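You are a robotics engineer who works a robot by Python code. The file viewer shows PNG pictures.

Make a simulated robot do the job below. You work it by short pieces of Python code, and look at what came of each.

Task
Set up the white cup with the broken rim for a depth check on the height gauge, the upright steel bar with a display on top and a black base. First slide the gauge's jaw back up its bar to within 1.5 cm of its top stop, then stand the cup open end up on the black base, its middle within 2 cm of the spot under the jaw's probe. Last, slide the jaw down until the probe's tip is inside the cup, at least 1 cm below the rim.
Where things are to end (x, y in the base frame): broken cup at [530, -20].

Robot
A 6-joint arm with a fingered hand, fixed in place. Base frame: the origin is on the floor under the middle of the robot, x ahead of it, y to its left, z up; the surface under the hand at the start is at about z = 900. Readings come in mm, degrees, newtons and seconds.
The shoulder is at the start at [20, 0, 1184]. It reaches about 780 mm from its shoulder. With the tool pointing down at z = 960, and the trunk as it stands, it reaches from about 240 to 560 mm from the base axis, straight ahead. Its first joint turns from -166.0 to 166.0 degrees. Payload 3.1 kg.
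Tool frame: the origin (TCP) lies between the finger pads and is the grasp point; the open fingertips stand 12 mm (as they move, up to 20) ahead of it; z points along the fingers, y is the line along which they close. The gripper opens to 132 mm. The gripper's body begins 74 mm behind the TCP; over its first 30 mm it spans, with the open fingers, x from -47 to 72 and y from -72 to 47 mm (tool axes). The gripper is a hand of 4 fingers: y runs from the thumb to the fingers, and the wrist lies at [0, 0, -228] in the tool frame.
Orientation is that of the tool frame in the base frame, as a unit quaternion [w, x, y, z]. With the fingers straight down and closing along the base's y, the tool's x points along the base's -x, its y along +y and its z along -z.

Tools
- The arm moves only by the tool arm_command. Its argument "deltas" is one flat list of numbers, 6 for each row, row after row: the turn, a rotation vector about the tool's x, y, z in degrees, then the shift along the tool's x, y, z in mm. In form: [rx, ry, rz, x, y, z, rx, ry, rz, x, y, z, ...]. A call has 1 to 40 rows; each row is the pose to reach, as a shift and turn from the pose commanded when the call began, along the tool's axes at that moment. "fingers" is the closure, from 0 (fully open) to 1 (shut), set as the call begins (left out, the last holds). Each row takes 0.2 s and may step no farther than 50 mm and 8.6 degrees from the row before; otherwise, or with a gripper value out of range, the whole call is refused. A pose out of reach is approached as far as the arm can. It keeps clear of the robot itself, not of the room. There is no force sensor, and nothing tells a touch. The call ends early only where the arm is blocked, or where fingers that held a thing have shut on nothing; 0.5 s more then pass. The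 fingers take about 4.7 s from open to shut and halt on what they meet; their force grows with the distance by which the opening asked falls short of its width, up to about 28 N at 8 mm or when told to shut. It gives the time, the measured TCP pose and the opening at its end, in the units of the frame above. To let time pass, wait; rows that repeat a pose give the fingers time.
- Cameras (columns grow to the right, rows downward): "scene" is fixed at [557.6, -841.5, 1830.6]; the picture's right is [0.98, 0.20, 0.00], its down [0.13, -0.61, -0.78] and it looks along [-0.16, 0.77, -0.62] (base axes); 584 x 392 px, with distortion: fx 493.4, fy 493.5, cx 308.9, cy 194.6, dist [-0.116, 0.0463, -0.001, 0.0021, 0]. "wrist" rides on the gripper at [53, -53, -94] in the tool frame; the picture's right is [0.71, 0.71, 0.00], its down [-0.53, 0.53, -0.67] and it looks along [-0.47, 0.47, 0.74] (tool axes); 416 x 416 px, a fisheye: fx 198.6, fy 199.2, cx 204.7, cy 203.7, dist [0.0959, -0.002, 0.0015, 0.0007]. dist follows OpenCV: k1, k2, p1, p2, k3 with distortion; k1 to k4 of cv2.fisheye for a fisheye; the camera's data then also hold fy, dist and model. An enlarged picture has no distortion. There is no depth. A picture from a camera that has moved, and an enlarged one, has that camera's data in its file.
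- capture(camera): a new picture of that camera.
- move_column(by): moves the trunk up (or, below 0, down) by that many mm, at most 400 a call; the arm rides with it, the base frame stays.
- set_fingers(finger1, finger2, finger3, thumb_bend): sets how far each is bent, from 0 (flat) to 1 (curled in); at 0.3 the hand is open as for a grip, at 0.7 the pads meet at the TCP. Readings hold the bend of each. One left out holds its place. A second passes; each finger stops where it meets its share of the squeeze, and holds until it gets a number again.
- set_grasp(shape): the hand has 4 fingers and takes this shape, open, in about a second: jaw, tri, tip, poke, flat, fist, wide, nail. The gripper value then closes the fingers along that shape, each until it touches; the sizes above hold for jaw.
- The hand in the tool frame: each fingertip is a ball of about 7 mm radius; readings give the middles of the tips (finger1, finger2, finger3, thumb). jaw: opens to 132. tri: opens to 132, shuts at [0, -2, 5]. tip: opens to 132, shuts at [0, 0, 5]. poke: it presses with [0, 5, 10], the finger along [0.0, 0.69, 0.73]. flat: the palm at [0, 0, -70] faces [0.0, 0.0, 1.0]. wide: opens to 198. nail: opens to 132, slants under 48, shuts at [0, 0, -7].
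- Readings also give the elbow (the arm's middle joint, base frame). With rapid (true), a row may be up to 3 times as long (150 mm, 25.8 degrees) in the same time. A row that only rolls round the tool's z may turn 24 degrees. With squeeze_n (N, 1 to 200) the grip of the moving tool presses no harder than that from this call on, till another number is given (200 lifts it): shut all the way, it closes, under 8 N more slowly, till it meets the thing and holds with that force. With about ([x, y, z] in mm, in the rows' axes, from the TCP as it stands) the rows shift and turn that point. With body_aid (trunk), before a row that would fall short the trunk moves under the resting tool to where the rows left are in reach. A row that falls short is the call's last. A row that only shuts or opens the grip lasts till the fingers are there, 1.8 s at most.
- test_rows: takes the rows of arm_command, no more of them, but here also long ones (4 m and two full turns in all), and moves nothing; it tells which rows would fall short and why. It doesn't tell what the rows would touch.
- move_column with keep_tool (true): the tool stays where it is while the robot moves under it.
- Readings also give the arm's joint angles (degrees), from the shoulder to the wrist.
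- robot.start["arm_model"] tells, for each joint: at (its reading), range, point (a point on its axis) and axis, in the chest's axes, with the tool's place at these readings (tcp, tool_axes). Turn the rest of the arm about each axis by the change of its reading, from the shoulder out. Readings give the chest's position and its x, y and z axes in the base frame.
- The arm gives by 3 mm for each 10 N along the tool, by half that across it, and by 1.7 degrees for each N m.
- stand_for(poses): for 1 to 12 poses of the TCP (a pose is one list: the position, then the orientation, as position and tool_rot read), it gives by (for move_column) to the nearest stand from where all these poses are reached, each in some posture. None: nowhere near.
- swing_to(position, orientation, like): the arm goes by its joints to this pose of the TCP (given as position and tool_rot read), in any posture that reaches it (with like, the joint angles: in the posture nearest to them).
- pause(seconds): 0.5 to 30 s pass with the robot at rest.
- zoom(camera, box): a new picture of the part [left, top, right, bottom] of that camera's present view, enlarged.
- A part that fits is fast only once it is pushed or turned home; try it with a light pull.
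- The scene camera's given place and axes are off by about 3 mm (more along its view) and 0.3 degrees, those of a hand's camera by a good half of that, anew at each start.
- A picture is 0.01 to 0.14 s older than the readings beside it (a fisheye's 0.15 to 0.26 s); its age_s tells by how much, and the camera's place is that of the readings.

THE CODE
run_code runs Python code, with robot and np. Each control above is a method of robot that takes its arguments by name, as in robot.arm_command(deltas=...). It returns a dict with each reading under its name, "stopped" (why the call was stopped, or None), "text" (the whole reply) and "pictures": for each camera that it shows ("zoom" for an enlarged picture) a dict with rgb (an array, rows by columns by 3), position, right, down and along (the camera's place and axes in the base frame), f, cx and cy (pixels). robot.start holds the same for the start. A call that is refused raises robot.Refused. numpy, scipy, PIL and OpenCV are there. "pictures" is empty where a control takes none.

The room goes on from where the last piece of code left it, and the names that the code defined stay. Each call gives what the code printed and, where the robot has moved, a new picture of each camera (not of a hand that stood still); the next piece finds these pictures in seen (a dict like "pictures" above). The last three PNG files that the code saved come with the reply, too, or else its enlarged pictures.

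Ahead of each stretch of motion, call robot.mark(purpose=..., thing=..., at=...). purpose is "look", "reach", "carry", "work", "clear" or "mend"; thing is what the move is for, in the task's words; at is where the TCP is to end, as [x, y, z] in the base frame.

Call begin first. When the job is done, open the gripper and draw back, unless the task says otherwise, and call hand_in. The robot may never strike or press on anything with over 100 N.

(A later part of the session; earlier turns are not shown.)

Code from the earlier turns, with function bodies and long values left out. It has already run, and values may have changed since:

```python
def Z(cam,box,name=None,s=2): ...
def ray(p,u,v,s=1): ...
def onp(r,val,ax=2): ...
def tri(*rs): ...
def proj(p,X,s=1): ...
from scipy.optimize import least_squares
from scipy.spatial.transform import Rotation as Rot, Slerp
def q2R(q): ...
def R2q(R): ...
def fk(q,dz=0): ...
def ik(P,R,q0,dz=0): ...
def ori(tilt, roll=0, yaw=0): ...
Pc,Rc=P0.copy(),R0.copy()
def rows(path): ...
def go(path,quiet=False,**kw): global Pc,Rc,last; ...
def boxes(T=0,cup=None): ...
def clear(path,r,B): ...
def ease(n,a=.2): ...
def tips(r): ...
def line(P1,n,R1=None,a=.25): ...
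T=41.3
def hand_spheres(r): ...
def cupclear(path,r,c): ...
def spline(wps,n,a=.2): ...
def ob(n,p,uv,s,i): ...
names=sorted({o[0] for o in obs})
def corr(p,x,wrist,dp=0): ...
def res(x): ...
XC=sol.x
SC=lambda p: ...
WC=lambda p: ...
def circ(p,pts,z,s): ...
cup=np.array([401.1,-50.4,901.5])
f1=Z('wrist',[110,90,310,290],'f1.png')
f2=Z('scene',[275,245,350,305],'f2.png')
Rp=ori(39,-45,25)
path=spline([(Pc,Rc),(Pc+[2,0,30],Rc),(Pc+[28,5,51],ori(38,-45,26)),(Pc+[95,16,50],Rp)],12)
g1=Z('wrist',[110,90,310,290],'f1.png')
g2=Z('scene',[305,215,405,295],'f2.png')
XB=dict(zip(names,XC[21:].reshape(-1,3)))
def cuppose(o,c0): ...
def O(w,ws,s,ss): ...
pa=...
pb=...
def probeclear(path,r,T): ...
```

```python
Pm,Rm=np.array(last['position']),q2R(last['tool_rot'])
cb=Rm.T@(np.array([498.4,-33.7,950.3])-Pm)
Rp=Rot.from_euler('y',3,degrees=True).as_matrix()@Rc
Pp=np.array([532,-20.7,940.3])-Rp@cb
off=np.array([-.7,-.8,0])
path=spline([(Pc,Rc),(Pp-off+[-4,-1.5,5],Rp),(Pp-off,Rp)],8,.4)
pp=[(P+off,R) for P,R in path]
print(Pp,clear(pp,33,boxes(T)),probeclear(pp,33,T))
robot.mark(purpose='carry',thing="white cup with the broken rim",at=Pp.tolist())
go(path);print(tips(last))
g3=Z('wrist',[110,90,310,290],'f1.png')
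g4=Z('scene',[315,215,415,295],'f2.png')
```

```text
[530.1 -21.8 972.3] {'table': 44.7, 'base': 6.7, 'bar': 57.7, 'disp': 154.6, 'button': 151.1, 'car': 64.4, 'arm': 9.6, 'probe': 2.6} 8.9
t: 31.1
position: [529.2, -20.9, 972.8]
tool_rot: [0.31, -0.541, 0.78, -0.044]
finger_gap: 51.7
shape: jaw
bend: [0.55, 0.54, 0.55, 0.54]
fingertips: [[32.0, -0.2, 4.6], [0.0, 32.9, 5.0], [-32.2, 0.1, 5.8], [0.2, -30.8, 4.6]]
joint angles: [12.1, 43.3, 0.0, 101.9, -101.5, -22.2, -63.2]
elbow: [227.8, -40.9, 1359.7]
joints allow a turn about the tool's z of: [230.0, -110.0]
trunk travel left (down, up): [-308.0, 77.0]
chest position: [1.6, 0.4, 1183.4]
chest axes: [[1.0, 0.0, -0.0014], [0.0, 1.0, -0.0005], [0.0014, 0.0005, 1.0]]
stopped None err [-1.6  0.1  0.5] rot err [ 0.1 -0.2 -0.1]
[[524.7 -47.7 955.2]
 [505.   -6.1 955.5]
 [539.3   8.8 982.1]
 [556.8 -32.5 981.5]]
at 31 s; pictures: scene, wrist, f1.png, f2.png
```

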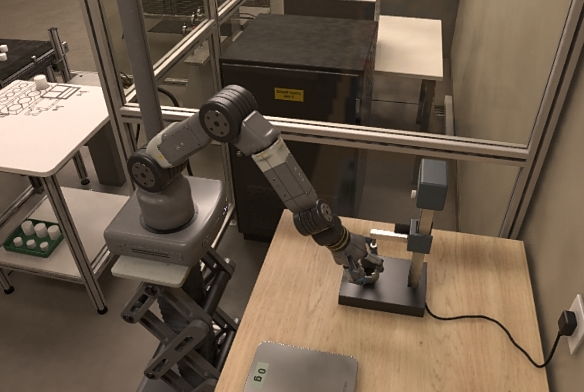

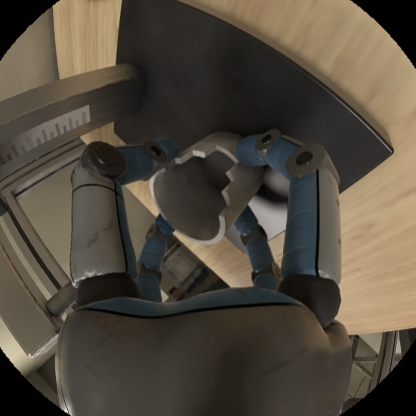

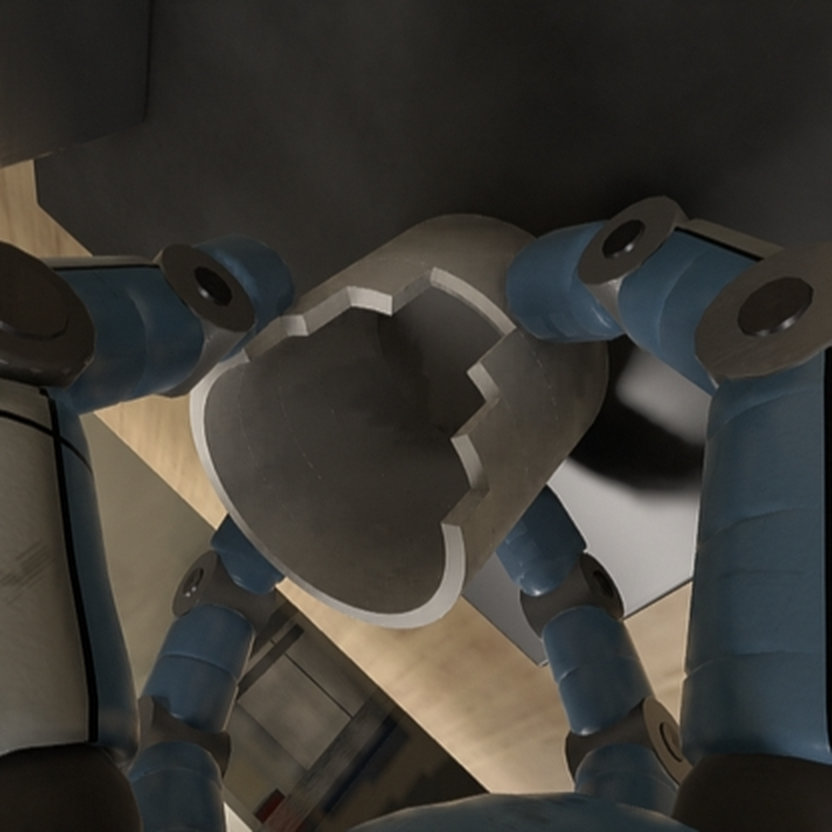

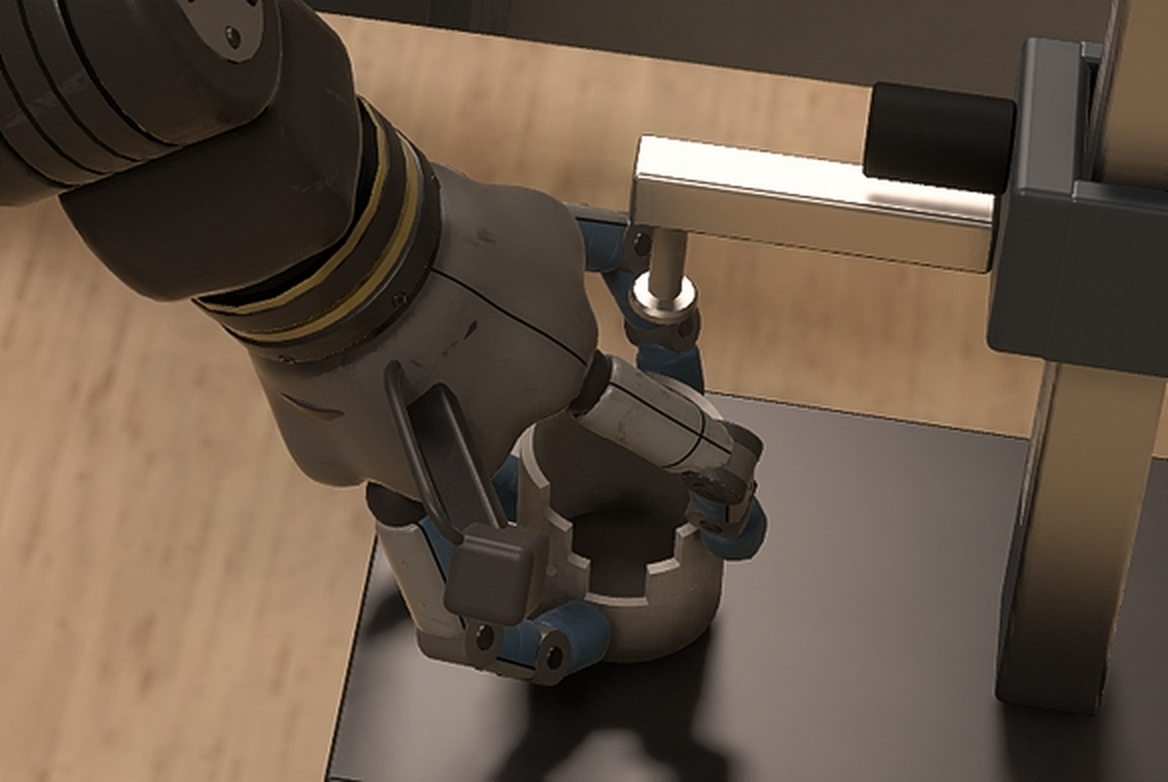

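```python
go([(Pc+[0.8,0,-1.8],Rc)])
cup2=np.array([531.5,-20,940.])
off=np.array([-1.3,-1,1.2])
Rk=ori(74,-45,0)
Pk=np.array([585.5,-21,1106.])
Pw=Pc+[0,0,1]
wps=[(Pw,Rc),(Pw+[-6,-3,13],Rc),(Pw+[-42,-14,52],ori(42,-45,20)),(np.array([478,-26,1085.]),ori(62,-45,6)),(Pk-off-78*Rk[:,2]+[0,0,-6],Rk),(Pk-off-35*Rk[:,2],Rk),(Pk-off,Rk)]
path=[(Pc,Rc),(Pc,Rc),(Pw,Rc)]+spline(wps,24)
pp=[(P+off,R) for P,R in spline(wps,120)]
print('cup',cupclear(pp,44,cup2),'probe',probeclear(pp,44,T),clear(pp,44,boxes(T)))
q=last['joint angles']
for P,R in path:
    q,e=ik(P,R,q);print(P,q,e)
d,ms,ma=rows(path);print(ms,ma)
print(robot.test_rows(deltas=d)['text'])
for r in (14,22,28,33):
    pp=[(Pk+[0,0,-72]-s*Rk[:,2],Rk) for s in np.linspace(0,100,30)]
    print(r,cupclear(pp[:1],r,cup2),cupclear(pp,r,cup2),clear(pp,r,boxes(T-72))['arm'])
```

```text
t: 31.9
position: [529.1, -21.2, 972.7]
tool_rot: [0.31, -0.54, 0.781, -0.046]
finger_gap: 52.2
shape: jaw
bend: [0.55, 0.54, 0.55, 0.54]
fingertips: [[32.0, -0.2, 4.6], [0.0, 32.9, 5.0], [-32.2, 0.1, 5.8], [0.2, -30.8, 4.6]]
joint angles: [12.0, 43.6, 0.0, 101.6, -101.5, -22.1, -63.2]
elbow: [229.6, -44.7, 1361.7]
joints allow a turn about the tool's z of: [230.0, -110.0]
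trunk travel left (down, up): [-308.0, 77.0]
chest position: [1.1, 0.5, 1183.5]
chest axes: [[1.0, 0.0, -0.0009], [0.0, 1.0, -0.0006], [0.0009, 0.0006, 1.0]]
stopped None err [-2.5 -0.2  2.2] rot err [-0.  -0.3 -0.3]
cup 5.1 probe 8.8 {'table': 40.4, 'base': 2.4, 'bar': 24.2, 'disp': 56.5, 'button': 58.2, 'car': 10.7, 'arm': 7.2, 'probe': 2.6}
[531.6 -21.  970.5] [  11.9   44.5    0.   100.2 -103.4  -22.3  -61.1] 0.0
[531.6 -21.  970.5] [  11.9   44.5    0.   100.2 -103.4  -22.3  -61.1] 0.0
[531.6 -21.  971.5] [  11.9   44.4    0.   100.2 -103.7  -22.4  -60.8] 0.0
[531.  -21.3 973.1] [  12.    44.1    0.   100.4 -104.1  -22.4  -60.5] 0.0
[529.1 -22.3 977.6] [  12.2   43.2    0.   100.9 -104.9  -22.6  -59.7] 0.0
[525.6 -24.  984.6] [  12.5   41.7    0.   102.  -106.1  -22.9  -58.7] 0.0
[518.8 -26.6 993.1] [  13.1   39.4    0.   104.3 -105.2  -23.1  -59.9] 0.0
[ 508.   -30.2 1003. ] [ 13.9  36.3   0.  108.6 -99.1 -22.8 -66. ] 0.0
[ 496.8  -33.5 1012.9] [ 14.7  33.    0.  113.7 -89.4 -22.7 -75.2] 0.0
[ 489.7  -35.  1023.1] [ 15.1  30.1   0.  117.8 -80.1 -23.  -83.4] 0.0
[ 486.4  -34.5 1033.9] [ 15.   27.8   0.  121.1 -70.4 -23.7 -91.3] 0.0
[ 483.5  -33.2 1044.8] [  14.6   25.5    0.   124.9  -58.4  -25.6 -100.9] 0.0
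[ 481.1  -31.4 1055.8] [  13.9   23.6    0.   128.7  -46.4  -28.7 -110. ] 0.0
[ 479.3  -29.4 1066.6] [  12.9   22.2    0.   132.2  -36.1  -32.8 -117.2] 0.0
[ 478.3  -27.4 1077. ] [  11.6   21.1    0.   135.1  -27.8  -37.3 -122.4] 0.0
[ 478.2  -25.7 1087.1] [  10.3   20.5    0.   137.2  -21.5  -41.5 -126. ] 0.0
[ 482.8  -23.7 1098.7] [   8.5   20.5    0.   138.2  -15.4  -45.9 -129. ] 0.0
[ 492.2  -21.8 1110.3] [   6.4   21.5    0.   137.7   -9.9  -49.9 -131.3] 0.0
[ 503.9  -20.3 1118.4] [   4.8   22.9    0.   135.9   -6.2  -52.2 -132.7] 0.0
[ 515.8  -20.  1120.2] [   4.3   24.3    0.   133.2   -5.3  -51.6 -132.9] 0.0
[ 531.   -20.  1118.4] [   4.1   26.4    0.   129.5   -5.2  -50.  -132.8] 0.0
[ 547.6  -20.  1115.5] [   3.9   29.     0.   125.4   -5.   -48.4 -132.7] 0.0
[ 562.   -20.  1112.5] [   3.7   31.2    0.   121.7   -4.9  -47.  -132.7] 0.0
[ 572.9  -20.  1109.4] [   3.6   33.1    0.   118.8   -4.8  -46.  -132.6] 0.0
[ 580.7  -20.  1106.9] [   3.5   34.5    0.   116.7   -4.8  -45.3 -132.6] 0.0
[ 585.3  -20.  1105.3] [   3.5   35.4    0.   115.5   -4.7  -44.9 -132.6] 0.0
[ 586.8  -20.  1104.8] [   3.5   35.6    0.   115.1   -4.7  -44.8 -132.6] 0.0
16.9 4.8
every row is in reach
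fingertips at the last pose, as now bent (base frame): [[584.0, -44.0, 1083.0], [583.0, 2.0, 1082.0], [596.0, 2.0, 1126.0], [596.0, -43.0, 1126.0]]
14 16.5 16.5 -0.0
22 15.3 15.3 1.4
28 14.7 14.7 5.5
33 14.1 14.1 9.0
at 32 s; pictures: scene, wrist
```

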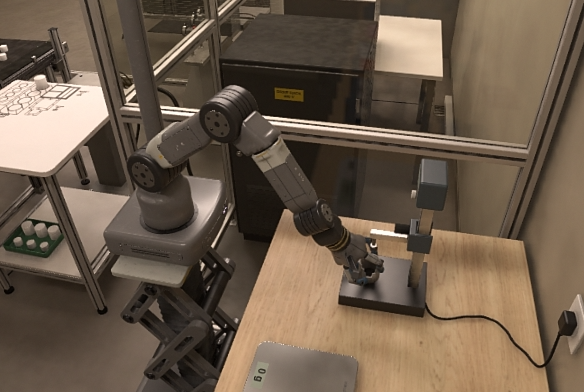

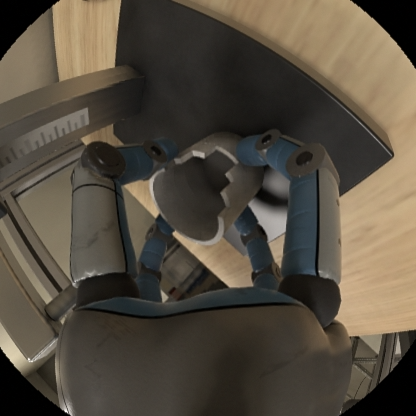

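```python
robot.mark(purpose='clear',thing="white cup with the broken rim",at=[488,-36,1024])
go([(Pc,Rc)],fingers=0.43)
assert last['finger_gap']>70
wps=[(Pc,Rc),(Pw+[-7,-3.5,13],Rc),(Pw+[-44,-15,51],ori(42,-45,20)),(np.array([475,-26,1085.]),ori(62,-45,6)),(Pk-off-78*Rk[:,2]+[0,0,-6],Rk),(Pk-off-35*Rk[:,2],Rk),(Pk-off,Rk)]
pp=[(P+off,R) for P,R in spline(wps,120)]
print('cup',cupclear(pp,44,cup2),'probe',probeclear(pp,44,T),clear(pp,44,boxes(T)))
robot.mark(purpose='reach',thing="gauge's jaw",at=Pk.tolist())
go(spline(wps,22))
h1=Z('wrist',[130,60,416,340],'h1.png')
h2=Z('scene',[330,205,440,300],'h2.png')
```

```text
t: 33.0
position: [530.3, -21.3, 970.8]
tool_rot: [0.31, -0.541, 0.781, -0.046]
finger_gap: 74.6
shape: jaw
bend: [0.48, 0.47, 0.47, 0.47]
fingertips: [[43.2, 0.9, 5.2], [0.2, 44.2, 5.4], [-44.4, 0.1, 4.4], [-0.6, -44.0, 5.0]]
joint angles: [12.0, 43.7, 0.0, 101.7, -101.0, -22.1, -63.7]
elbow: [231.3, -47.4, 1360.7]
joints allow a turn about the tool's z of: [230.0, -110.0]
trunk travel left (down, up): [-308.0, 77.0]
chest position: [1.5, 0.5, 1183.4]
chest axes: [[1.0, 0.0, -0.0013], [0.0, 1.0, -0.0006], [0.0013, 0.0006, 1.0]]
stopped None err [-1.3 -0.3  0.3] rot err [-0.1 -0.3 -0.2]
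cup 4.6 probe 8.8 {'table': 39.4, 'base': 1.4, 'bar': 24.2, 'disp': 56.5, 'button': 58.2, 'car': 10.7, 'arm': 8.0, 'probe': 2.6}
t: 37.7
position: [584.3, -20.7, 1105.3]
tool_rot: [0.557, -0.306, 0.737, -0.229]
finger_gap: 75.0
shape: jaw
bend: [0.47, 0.47, 0.47, 0.47]
fingertips: [[43.2, 0.9, 5.2], [0.2, 44.2, 5.4], [-44.4, 0.1, 4.4], [-0.6, -44.0, 5.0]]
joint angles: [3.6, 34.9, 0.0, 116.3, -5.0, -45.5, -132.3]
elbow: [202.4, -11.5, 1390.1]
joints allow a turn about the tool's z of: [300.0, -40.0]
trunk travel left (down, up): [-308.0, 77.0]
chest position: [1.5, 0.6, 1183.4]
chest axes: [[1.0, 0.0, -0.0013], [0.0, 1.0, -0.0007], [0.0013, 0.0007, 1.0]]
stopped None err [-2.5 -0.7  0.5] rot err [ 0.1 -0.1  0.2]
at 38 s; pictures: scene, wrist, h1.png, h2.png
```

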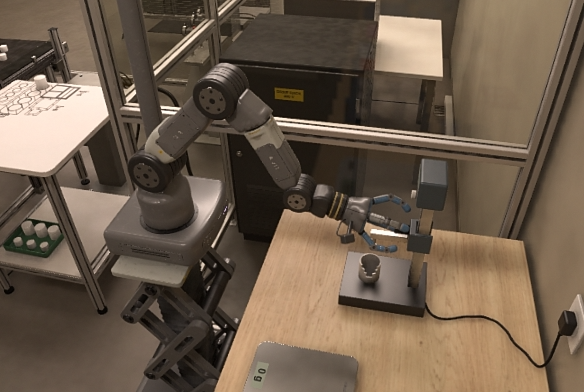

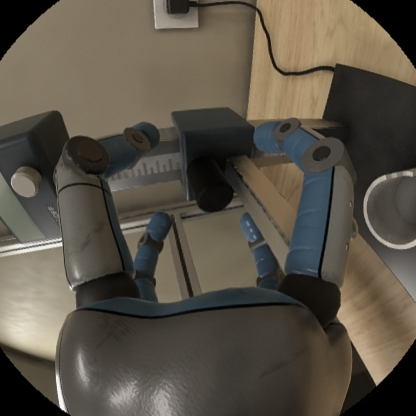

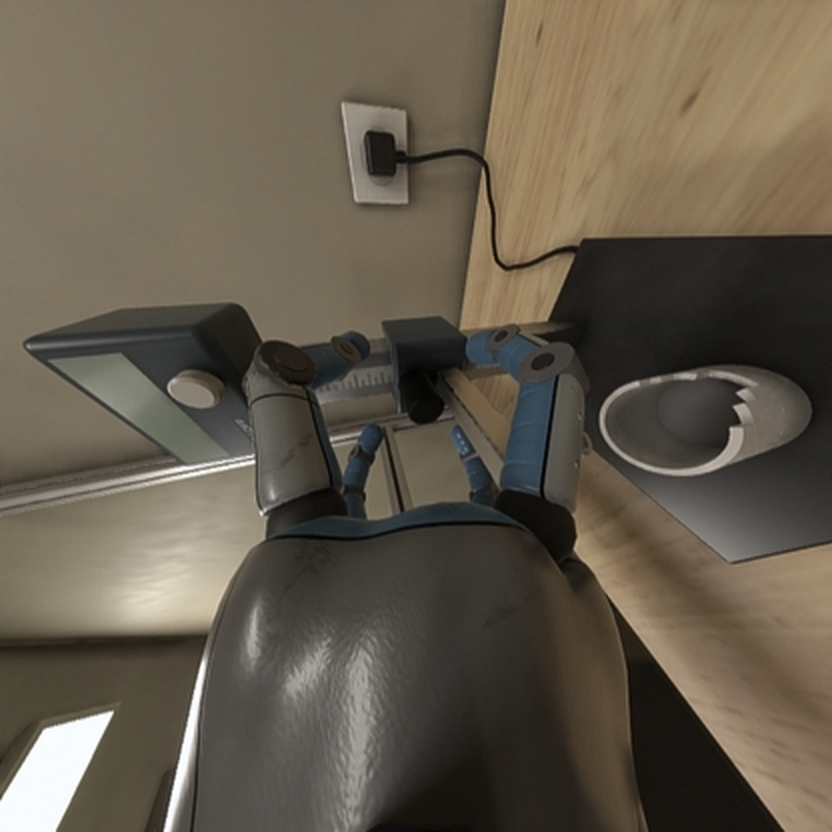

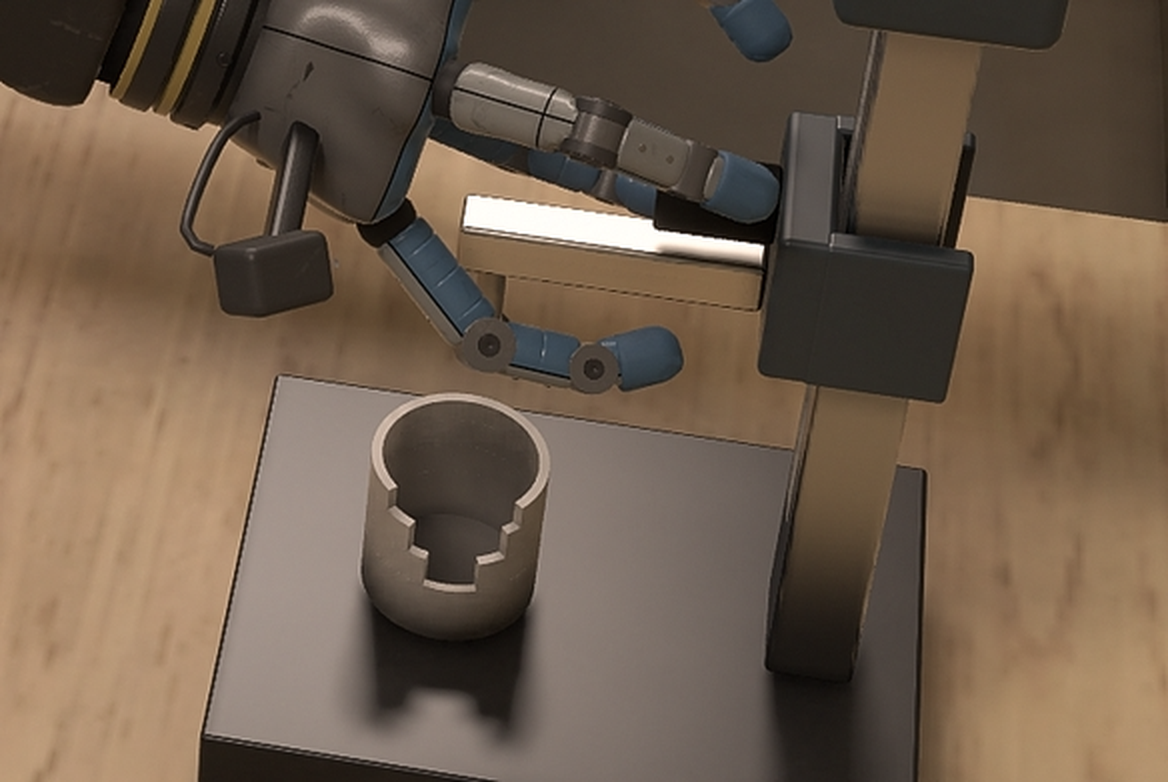

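```python
print(tri(ray(SC(h2),386,489,2),ray(WC(h1),744,428,2)))
for z in (989,991,993):
    print(z,circ(SC(h2),[(371,450),(460,393),(550,460),(386,489),(521,507),(400,409),(525,417)],z,2),circ(WC(h1),[(744,428),(599,415),(676,476),(625,459),(722,466),(612,390)],z,2))
print(onp(ray(SC(h2),449,640,2),940.5))
```

```text
(array([514.3, -39.1, 994.8]), [1.5, 1.5])
989 (array([532. , -17.3,  25.4]), np.float64(0.7)) (array([536.1, -19.1,  26.4]), np.float64(0.5))
991 (array([532. , -19.3,  25.4]), np.float64(0.7)) (array([535.6, -20.2,  26. ]), np.float64(0.5))
993 (array([532.1, -21.2,  25.3]), np.float64(0.7)) (array([535. , -21.2,  25.7]), np.float64(0.5))
[535.2 -43.6 940.5]
at 38 s; pictures: none, as the robot has not moved
```

```python
go([(Pc,Rc)],fingers=1.0,squeeze_n=25)
assert 10<last['finger_gap']<24
robot.mark(purpose='work',thing="gauge's jaw",at=[585,-21,1035])
go(line(Pc+[0,0,-72],13,a=.3))
h1=Z('wrist',[200,100,400,300],'h1.png')
h2=Z('scene',[340,220,435,300],'h2.png')
```

```text
t: 40.8
position: [585.8, -21.4, 1104.9]
tool_rot: [0.557, -0.306, 0.738, -0.23]
finger_gap: 21.2
shape: jaw
bend: [0.66, 0.65, 0.67, 0.65]
fingertips: [[13.5, -0.3, 3.2], [0.2, 15.4, 5.3], [-14.8, 0.2, 0.6], [-0.2, -13.1, 3.5]]
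joint angles: [3.6, 35.0, 0.0, 116.2, -5.0, -45.5, -132.4]
elbow: [202.7, -12.2, 1388.0]
joints allow a turn about the tool's z of: [300.0, -40.0]
trunk travel left (down, up): [-308.0, 77.0]
chest position: [1.9, 0.1, 1183.2]
chest axes: [[1.0, 0.0, -0.0019], [0.0, 1.0, -0.0005], [0.0019, 0.0005, 1.0]]
stopped None err [-1.  -1.4  0.1] rot err [ 0.  -0.1  0.1]
t: 43.9
position: [586.6, -21.9, 1033.1]
tool_rot: [0.559, -0.306, 0.736, -0.229]
finger_gap: 20.8
shape: jaw
bend: [0.66, 0.65, 0.67, 0.65]
fingertips: [[13.5, -0.3, 3.2], [0.2, 15.1, 4.6], [-14.8, 0.2, 0.6], [-0.2, -13.1, 3.5]]
joint angles: [3.6, 48.1, 0.0, 113.2, -4.4, -55.7, -133.4]
elbow: [246.7, -13.4, 1342.5]
joints allow a turn about the tool's z of: [300.0, -30.0]
trunk travel left (down, up): [-308.0, 77.0]
chest position: [0.8, 1.3, 1184.2]
chest axes: [[1.0, 0.0, -0.0012], [0.0, 1.0, -0.0004], [0.0012, 0.0004, 1.0]]
stopped None err [-0.2 -1.9  0.3] rot err [ 0.1 -0.3  0.3]
at 44 s; pictures: scene, wrist, h1.png, h2.png
```

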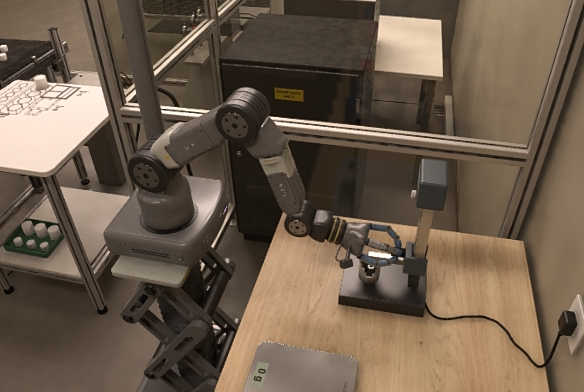

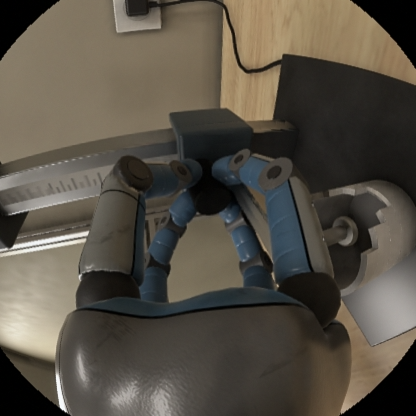

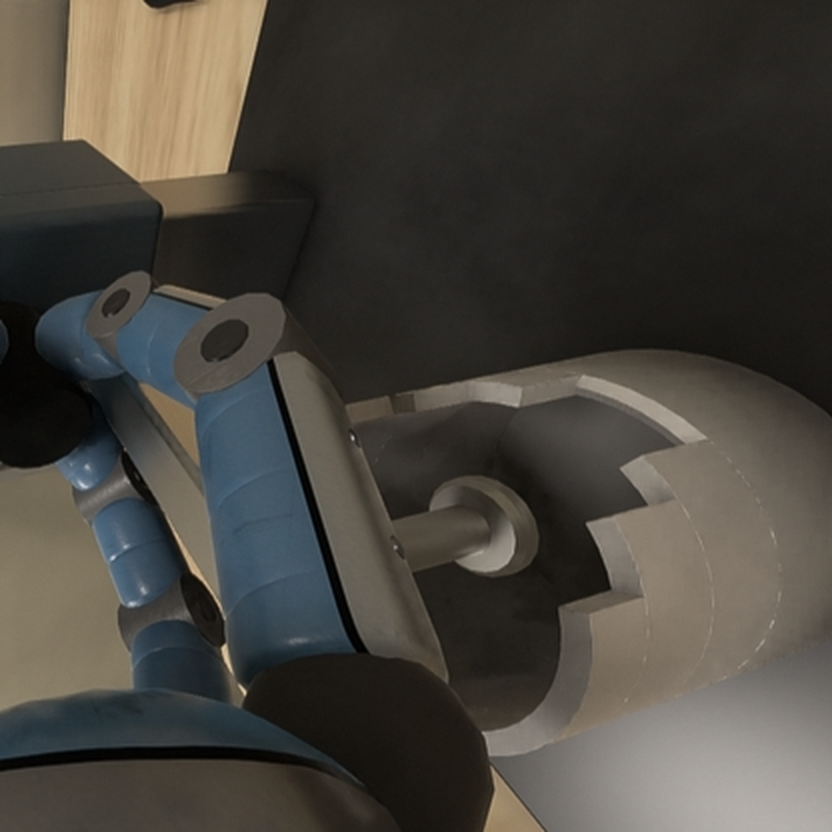

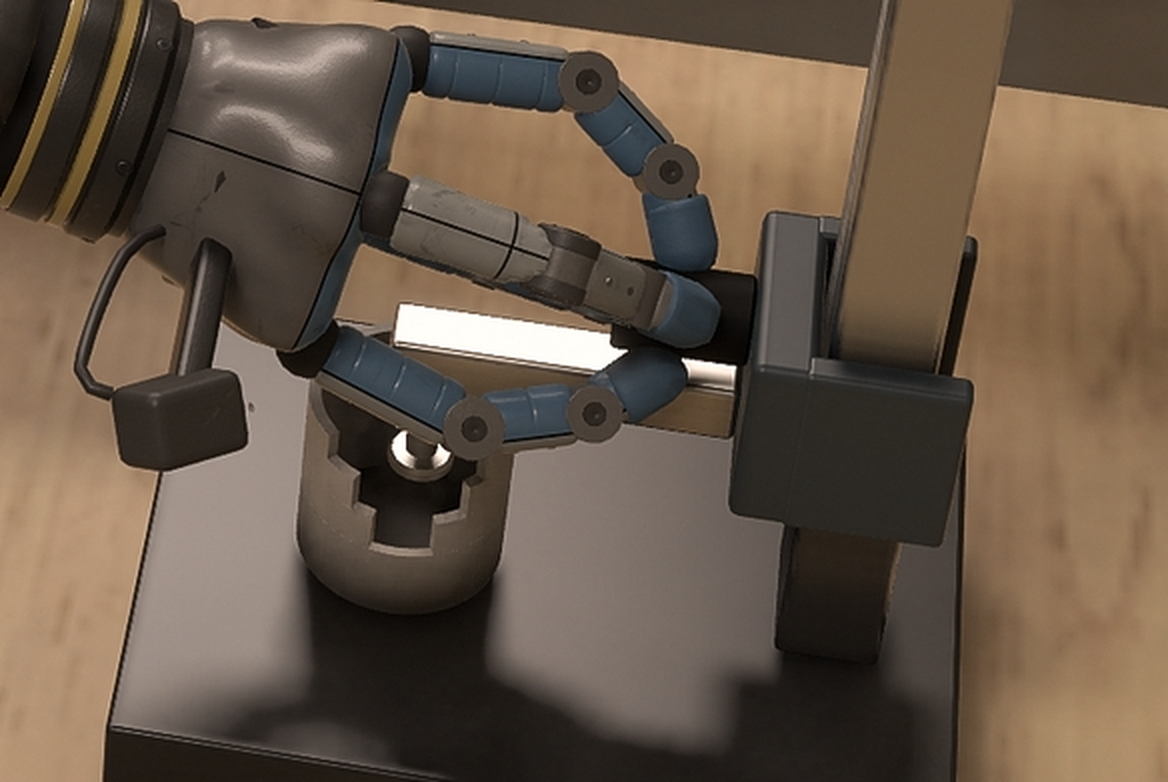

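```python
print('disc top',onp(ray(SC(h2),420,451,2),-20.7,1),tri(ray(SC(h2),420,451,2),ray(WC(h1),474,527,2)))
path=[(Pc,Rc),(Pc-0.5*Rc[:,2],Rc)]+spline([(Pc-0.5*Rc[:,2],Rc),(Pc-75*Rc[:,2],Rc),(Pc+[-130,0,85],ori(68,-45,0))],15)
for r in (22,33,45,60,73): print(r,cupclear(path,r,np.array([532,-20,942])),clear(path[4:],r,boxes(T-72)))
assert 'every row' in robot.test_rows(deltas=rows(path)[0])['text']
robot.mark(purpose='clear',thing="gauge's jaw",at=path[-1][0].tolist())
go(path,fingers=0.3)
k1=Z('wrist',[190,60,350,220],'k1.png')
k2=Z('scene',[340,220,435,300],'k2.png')
k3=Z('wrist',[30,60,190,220],'k3.png')
```

```text
disc top [534.9 -20.7 973.9] (array([535. , -19.3, 973.4]), [0.6, 0.6])
22 12.8 {'table': 103.8, 'base': 65.8, 'bar': 46.1, 'disp': 136.1, 'button': 135.9, 'car': 27.1, 'arm': 0.9, 'probe': 14.7}
33 10.7 {'table': 98.4, 'base': 60.4, 'bar': 44.2, 'disp': 133.1, 'button': 133.3, 'car': 26.3, 'arm': 8.0, 'probe': 14.1}
45 9.8 {'table': 93.9, 'base': 55.9, 'bar': 43.5, 'disp': 129.0, 'button': 130.9, 'car': 27.6, 'arm': 16.5, 'probe': 16.7}
60 11.3 {'table': 84.4, 'base': 46.4, 'bar': 44.7, 'disp': 122.7, 'button': 125.2, 'car': 33.8, 'arm': 25.8, 'probe': 25.4}
73 12.7 {'table': 75.5, 'base': 37.5, 'bar': 47.6, 'disp': 114.1, 'button': 118.3, 'car': 42.3, 'arm': 27.8, 'probe': 28.1}
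t: 48.6
position: [454.3, -19.7, 1118.1]
tool_rot: [0.518, -0.316, 0.765, -0.216]
finger_gap: 90.2
shape: jaw
bend: [0.42, 0.42, 0.42, 0.43]
fingertips: [[51.4, 0.0, 5.7], [-0.6, 53.7, 5.7], [-52.9, -0.1, 4.9], [0.4, -53.4, 4.9]]
joint angles: [5.5, 12.9, 0.0, 146.0, -6.9, -47.3, -132.3]
elbow: [109.6, -6.3, 1445.6]
joints allow a turn about the tool's z of: [300.0, -40.0]
trunk travel left (down, up): [-308.0, 77.0]
chest position: [0.2, 0.9, 1183.4]
chest axes: [[1.0, 0.0, -0.0008], [0.0, 1.0, -0.0007], [0.0008, 0.0007, 1.0]]
stopped None err [-2.5  0.3  0.3] rot err [-0.1 -0.3 -0.2]
at 49 s; pictures: scene, wrist, k1.png, k2.png, k3.png
```

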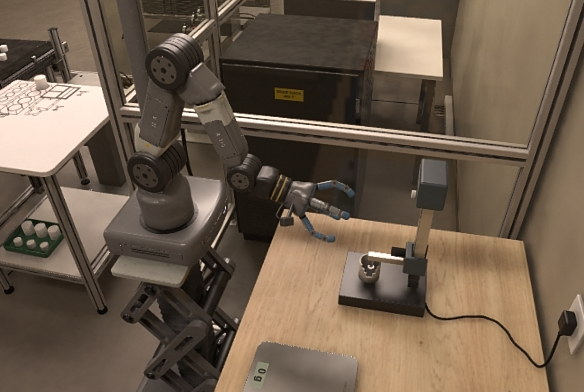

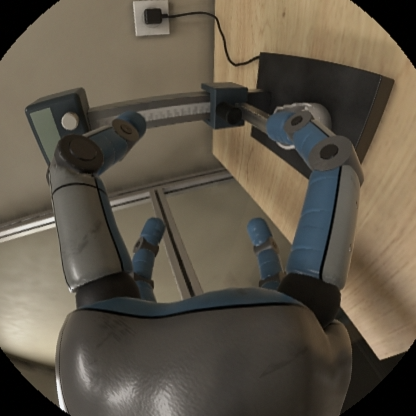

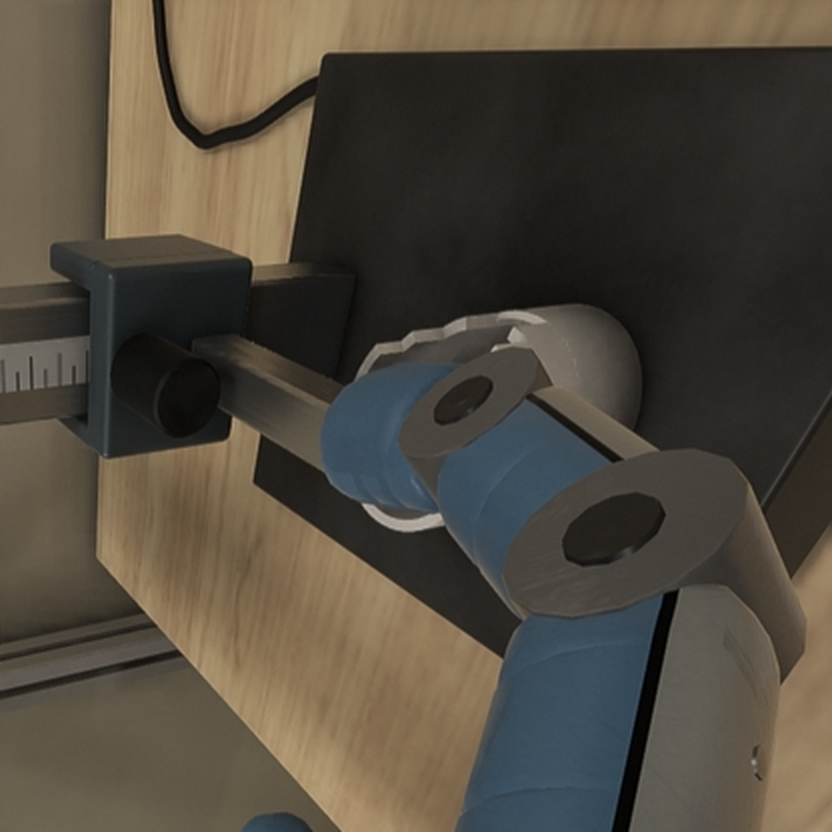

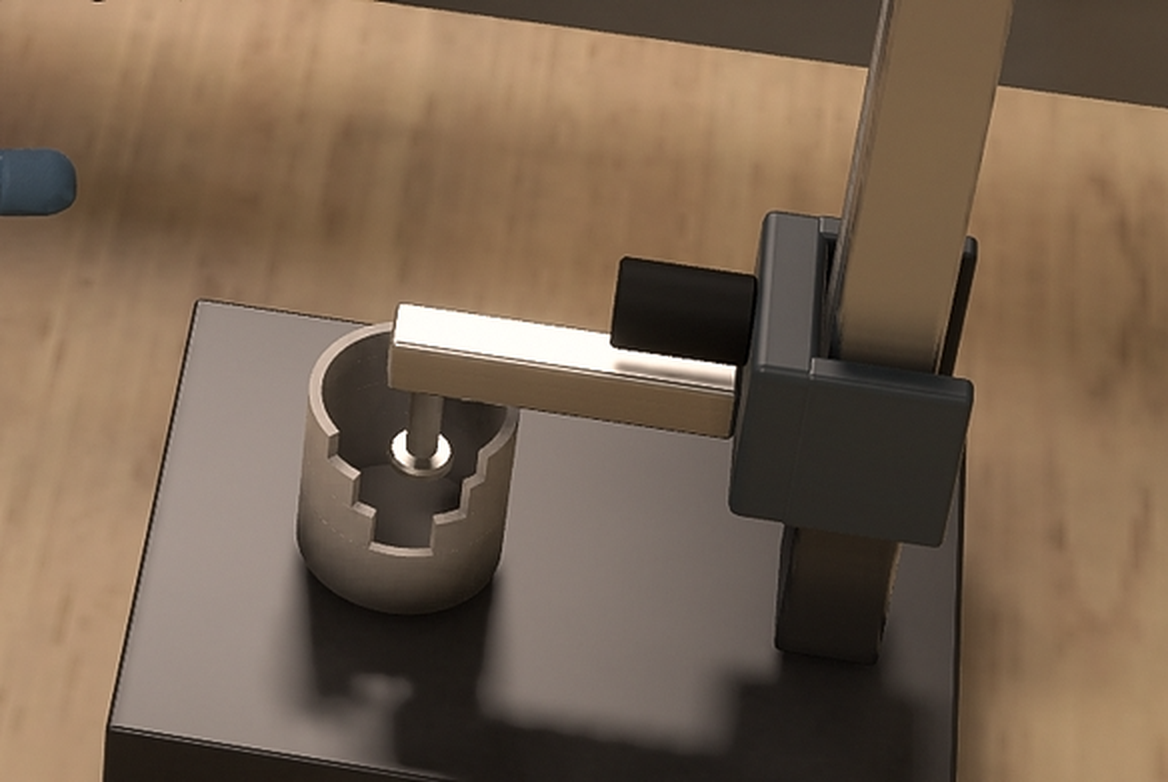

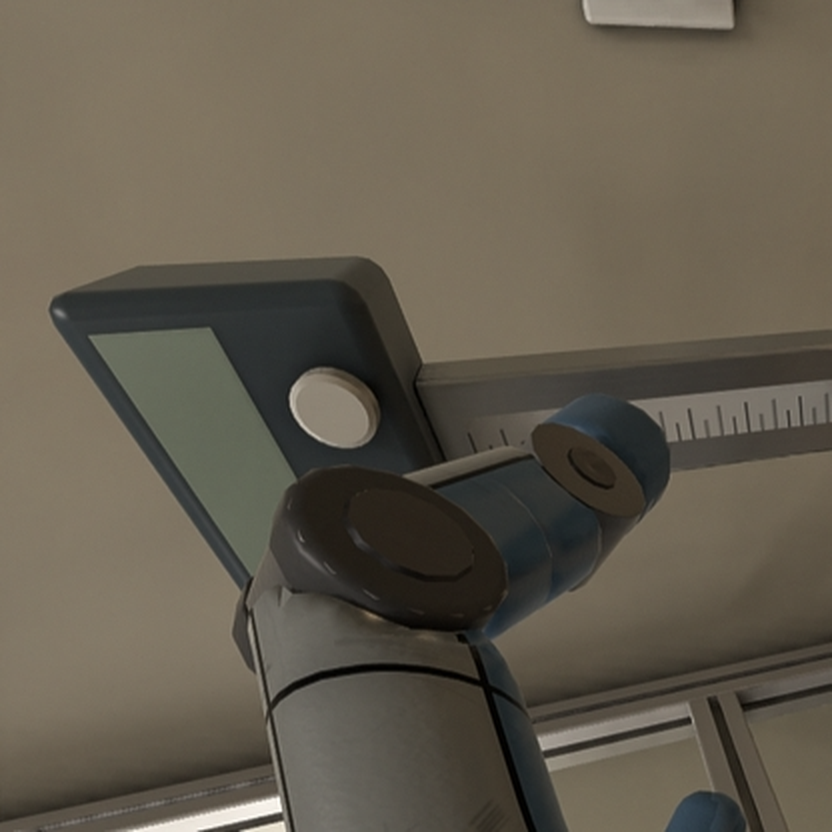

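Request:
hand_in()

```text
Handed in.
```

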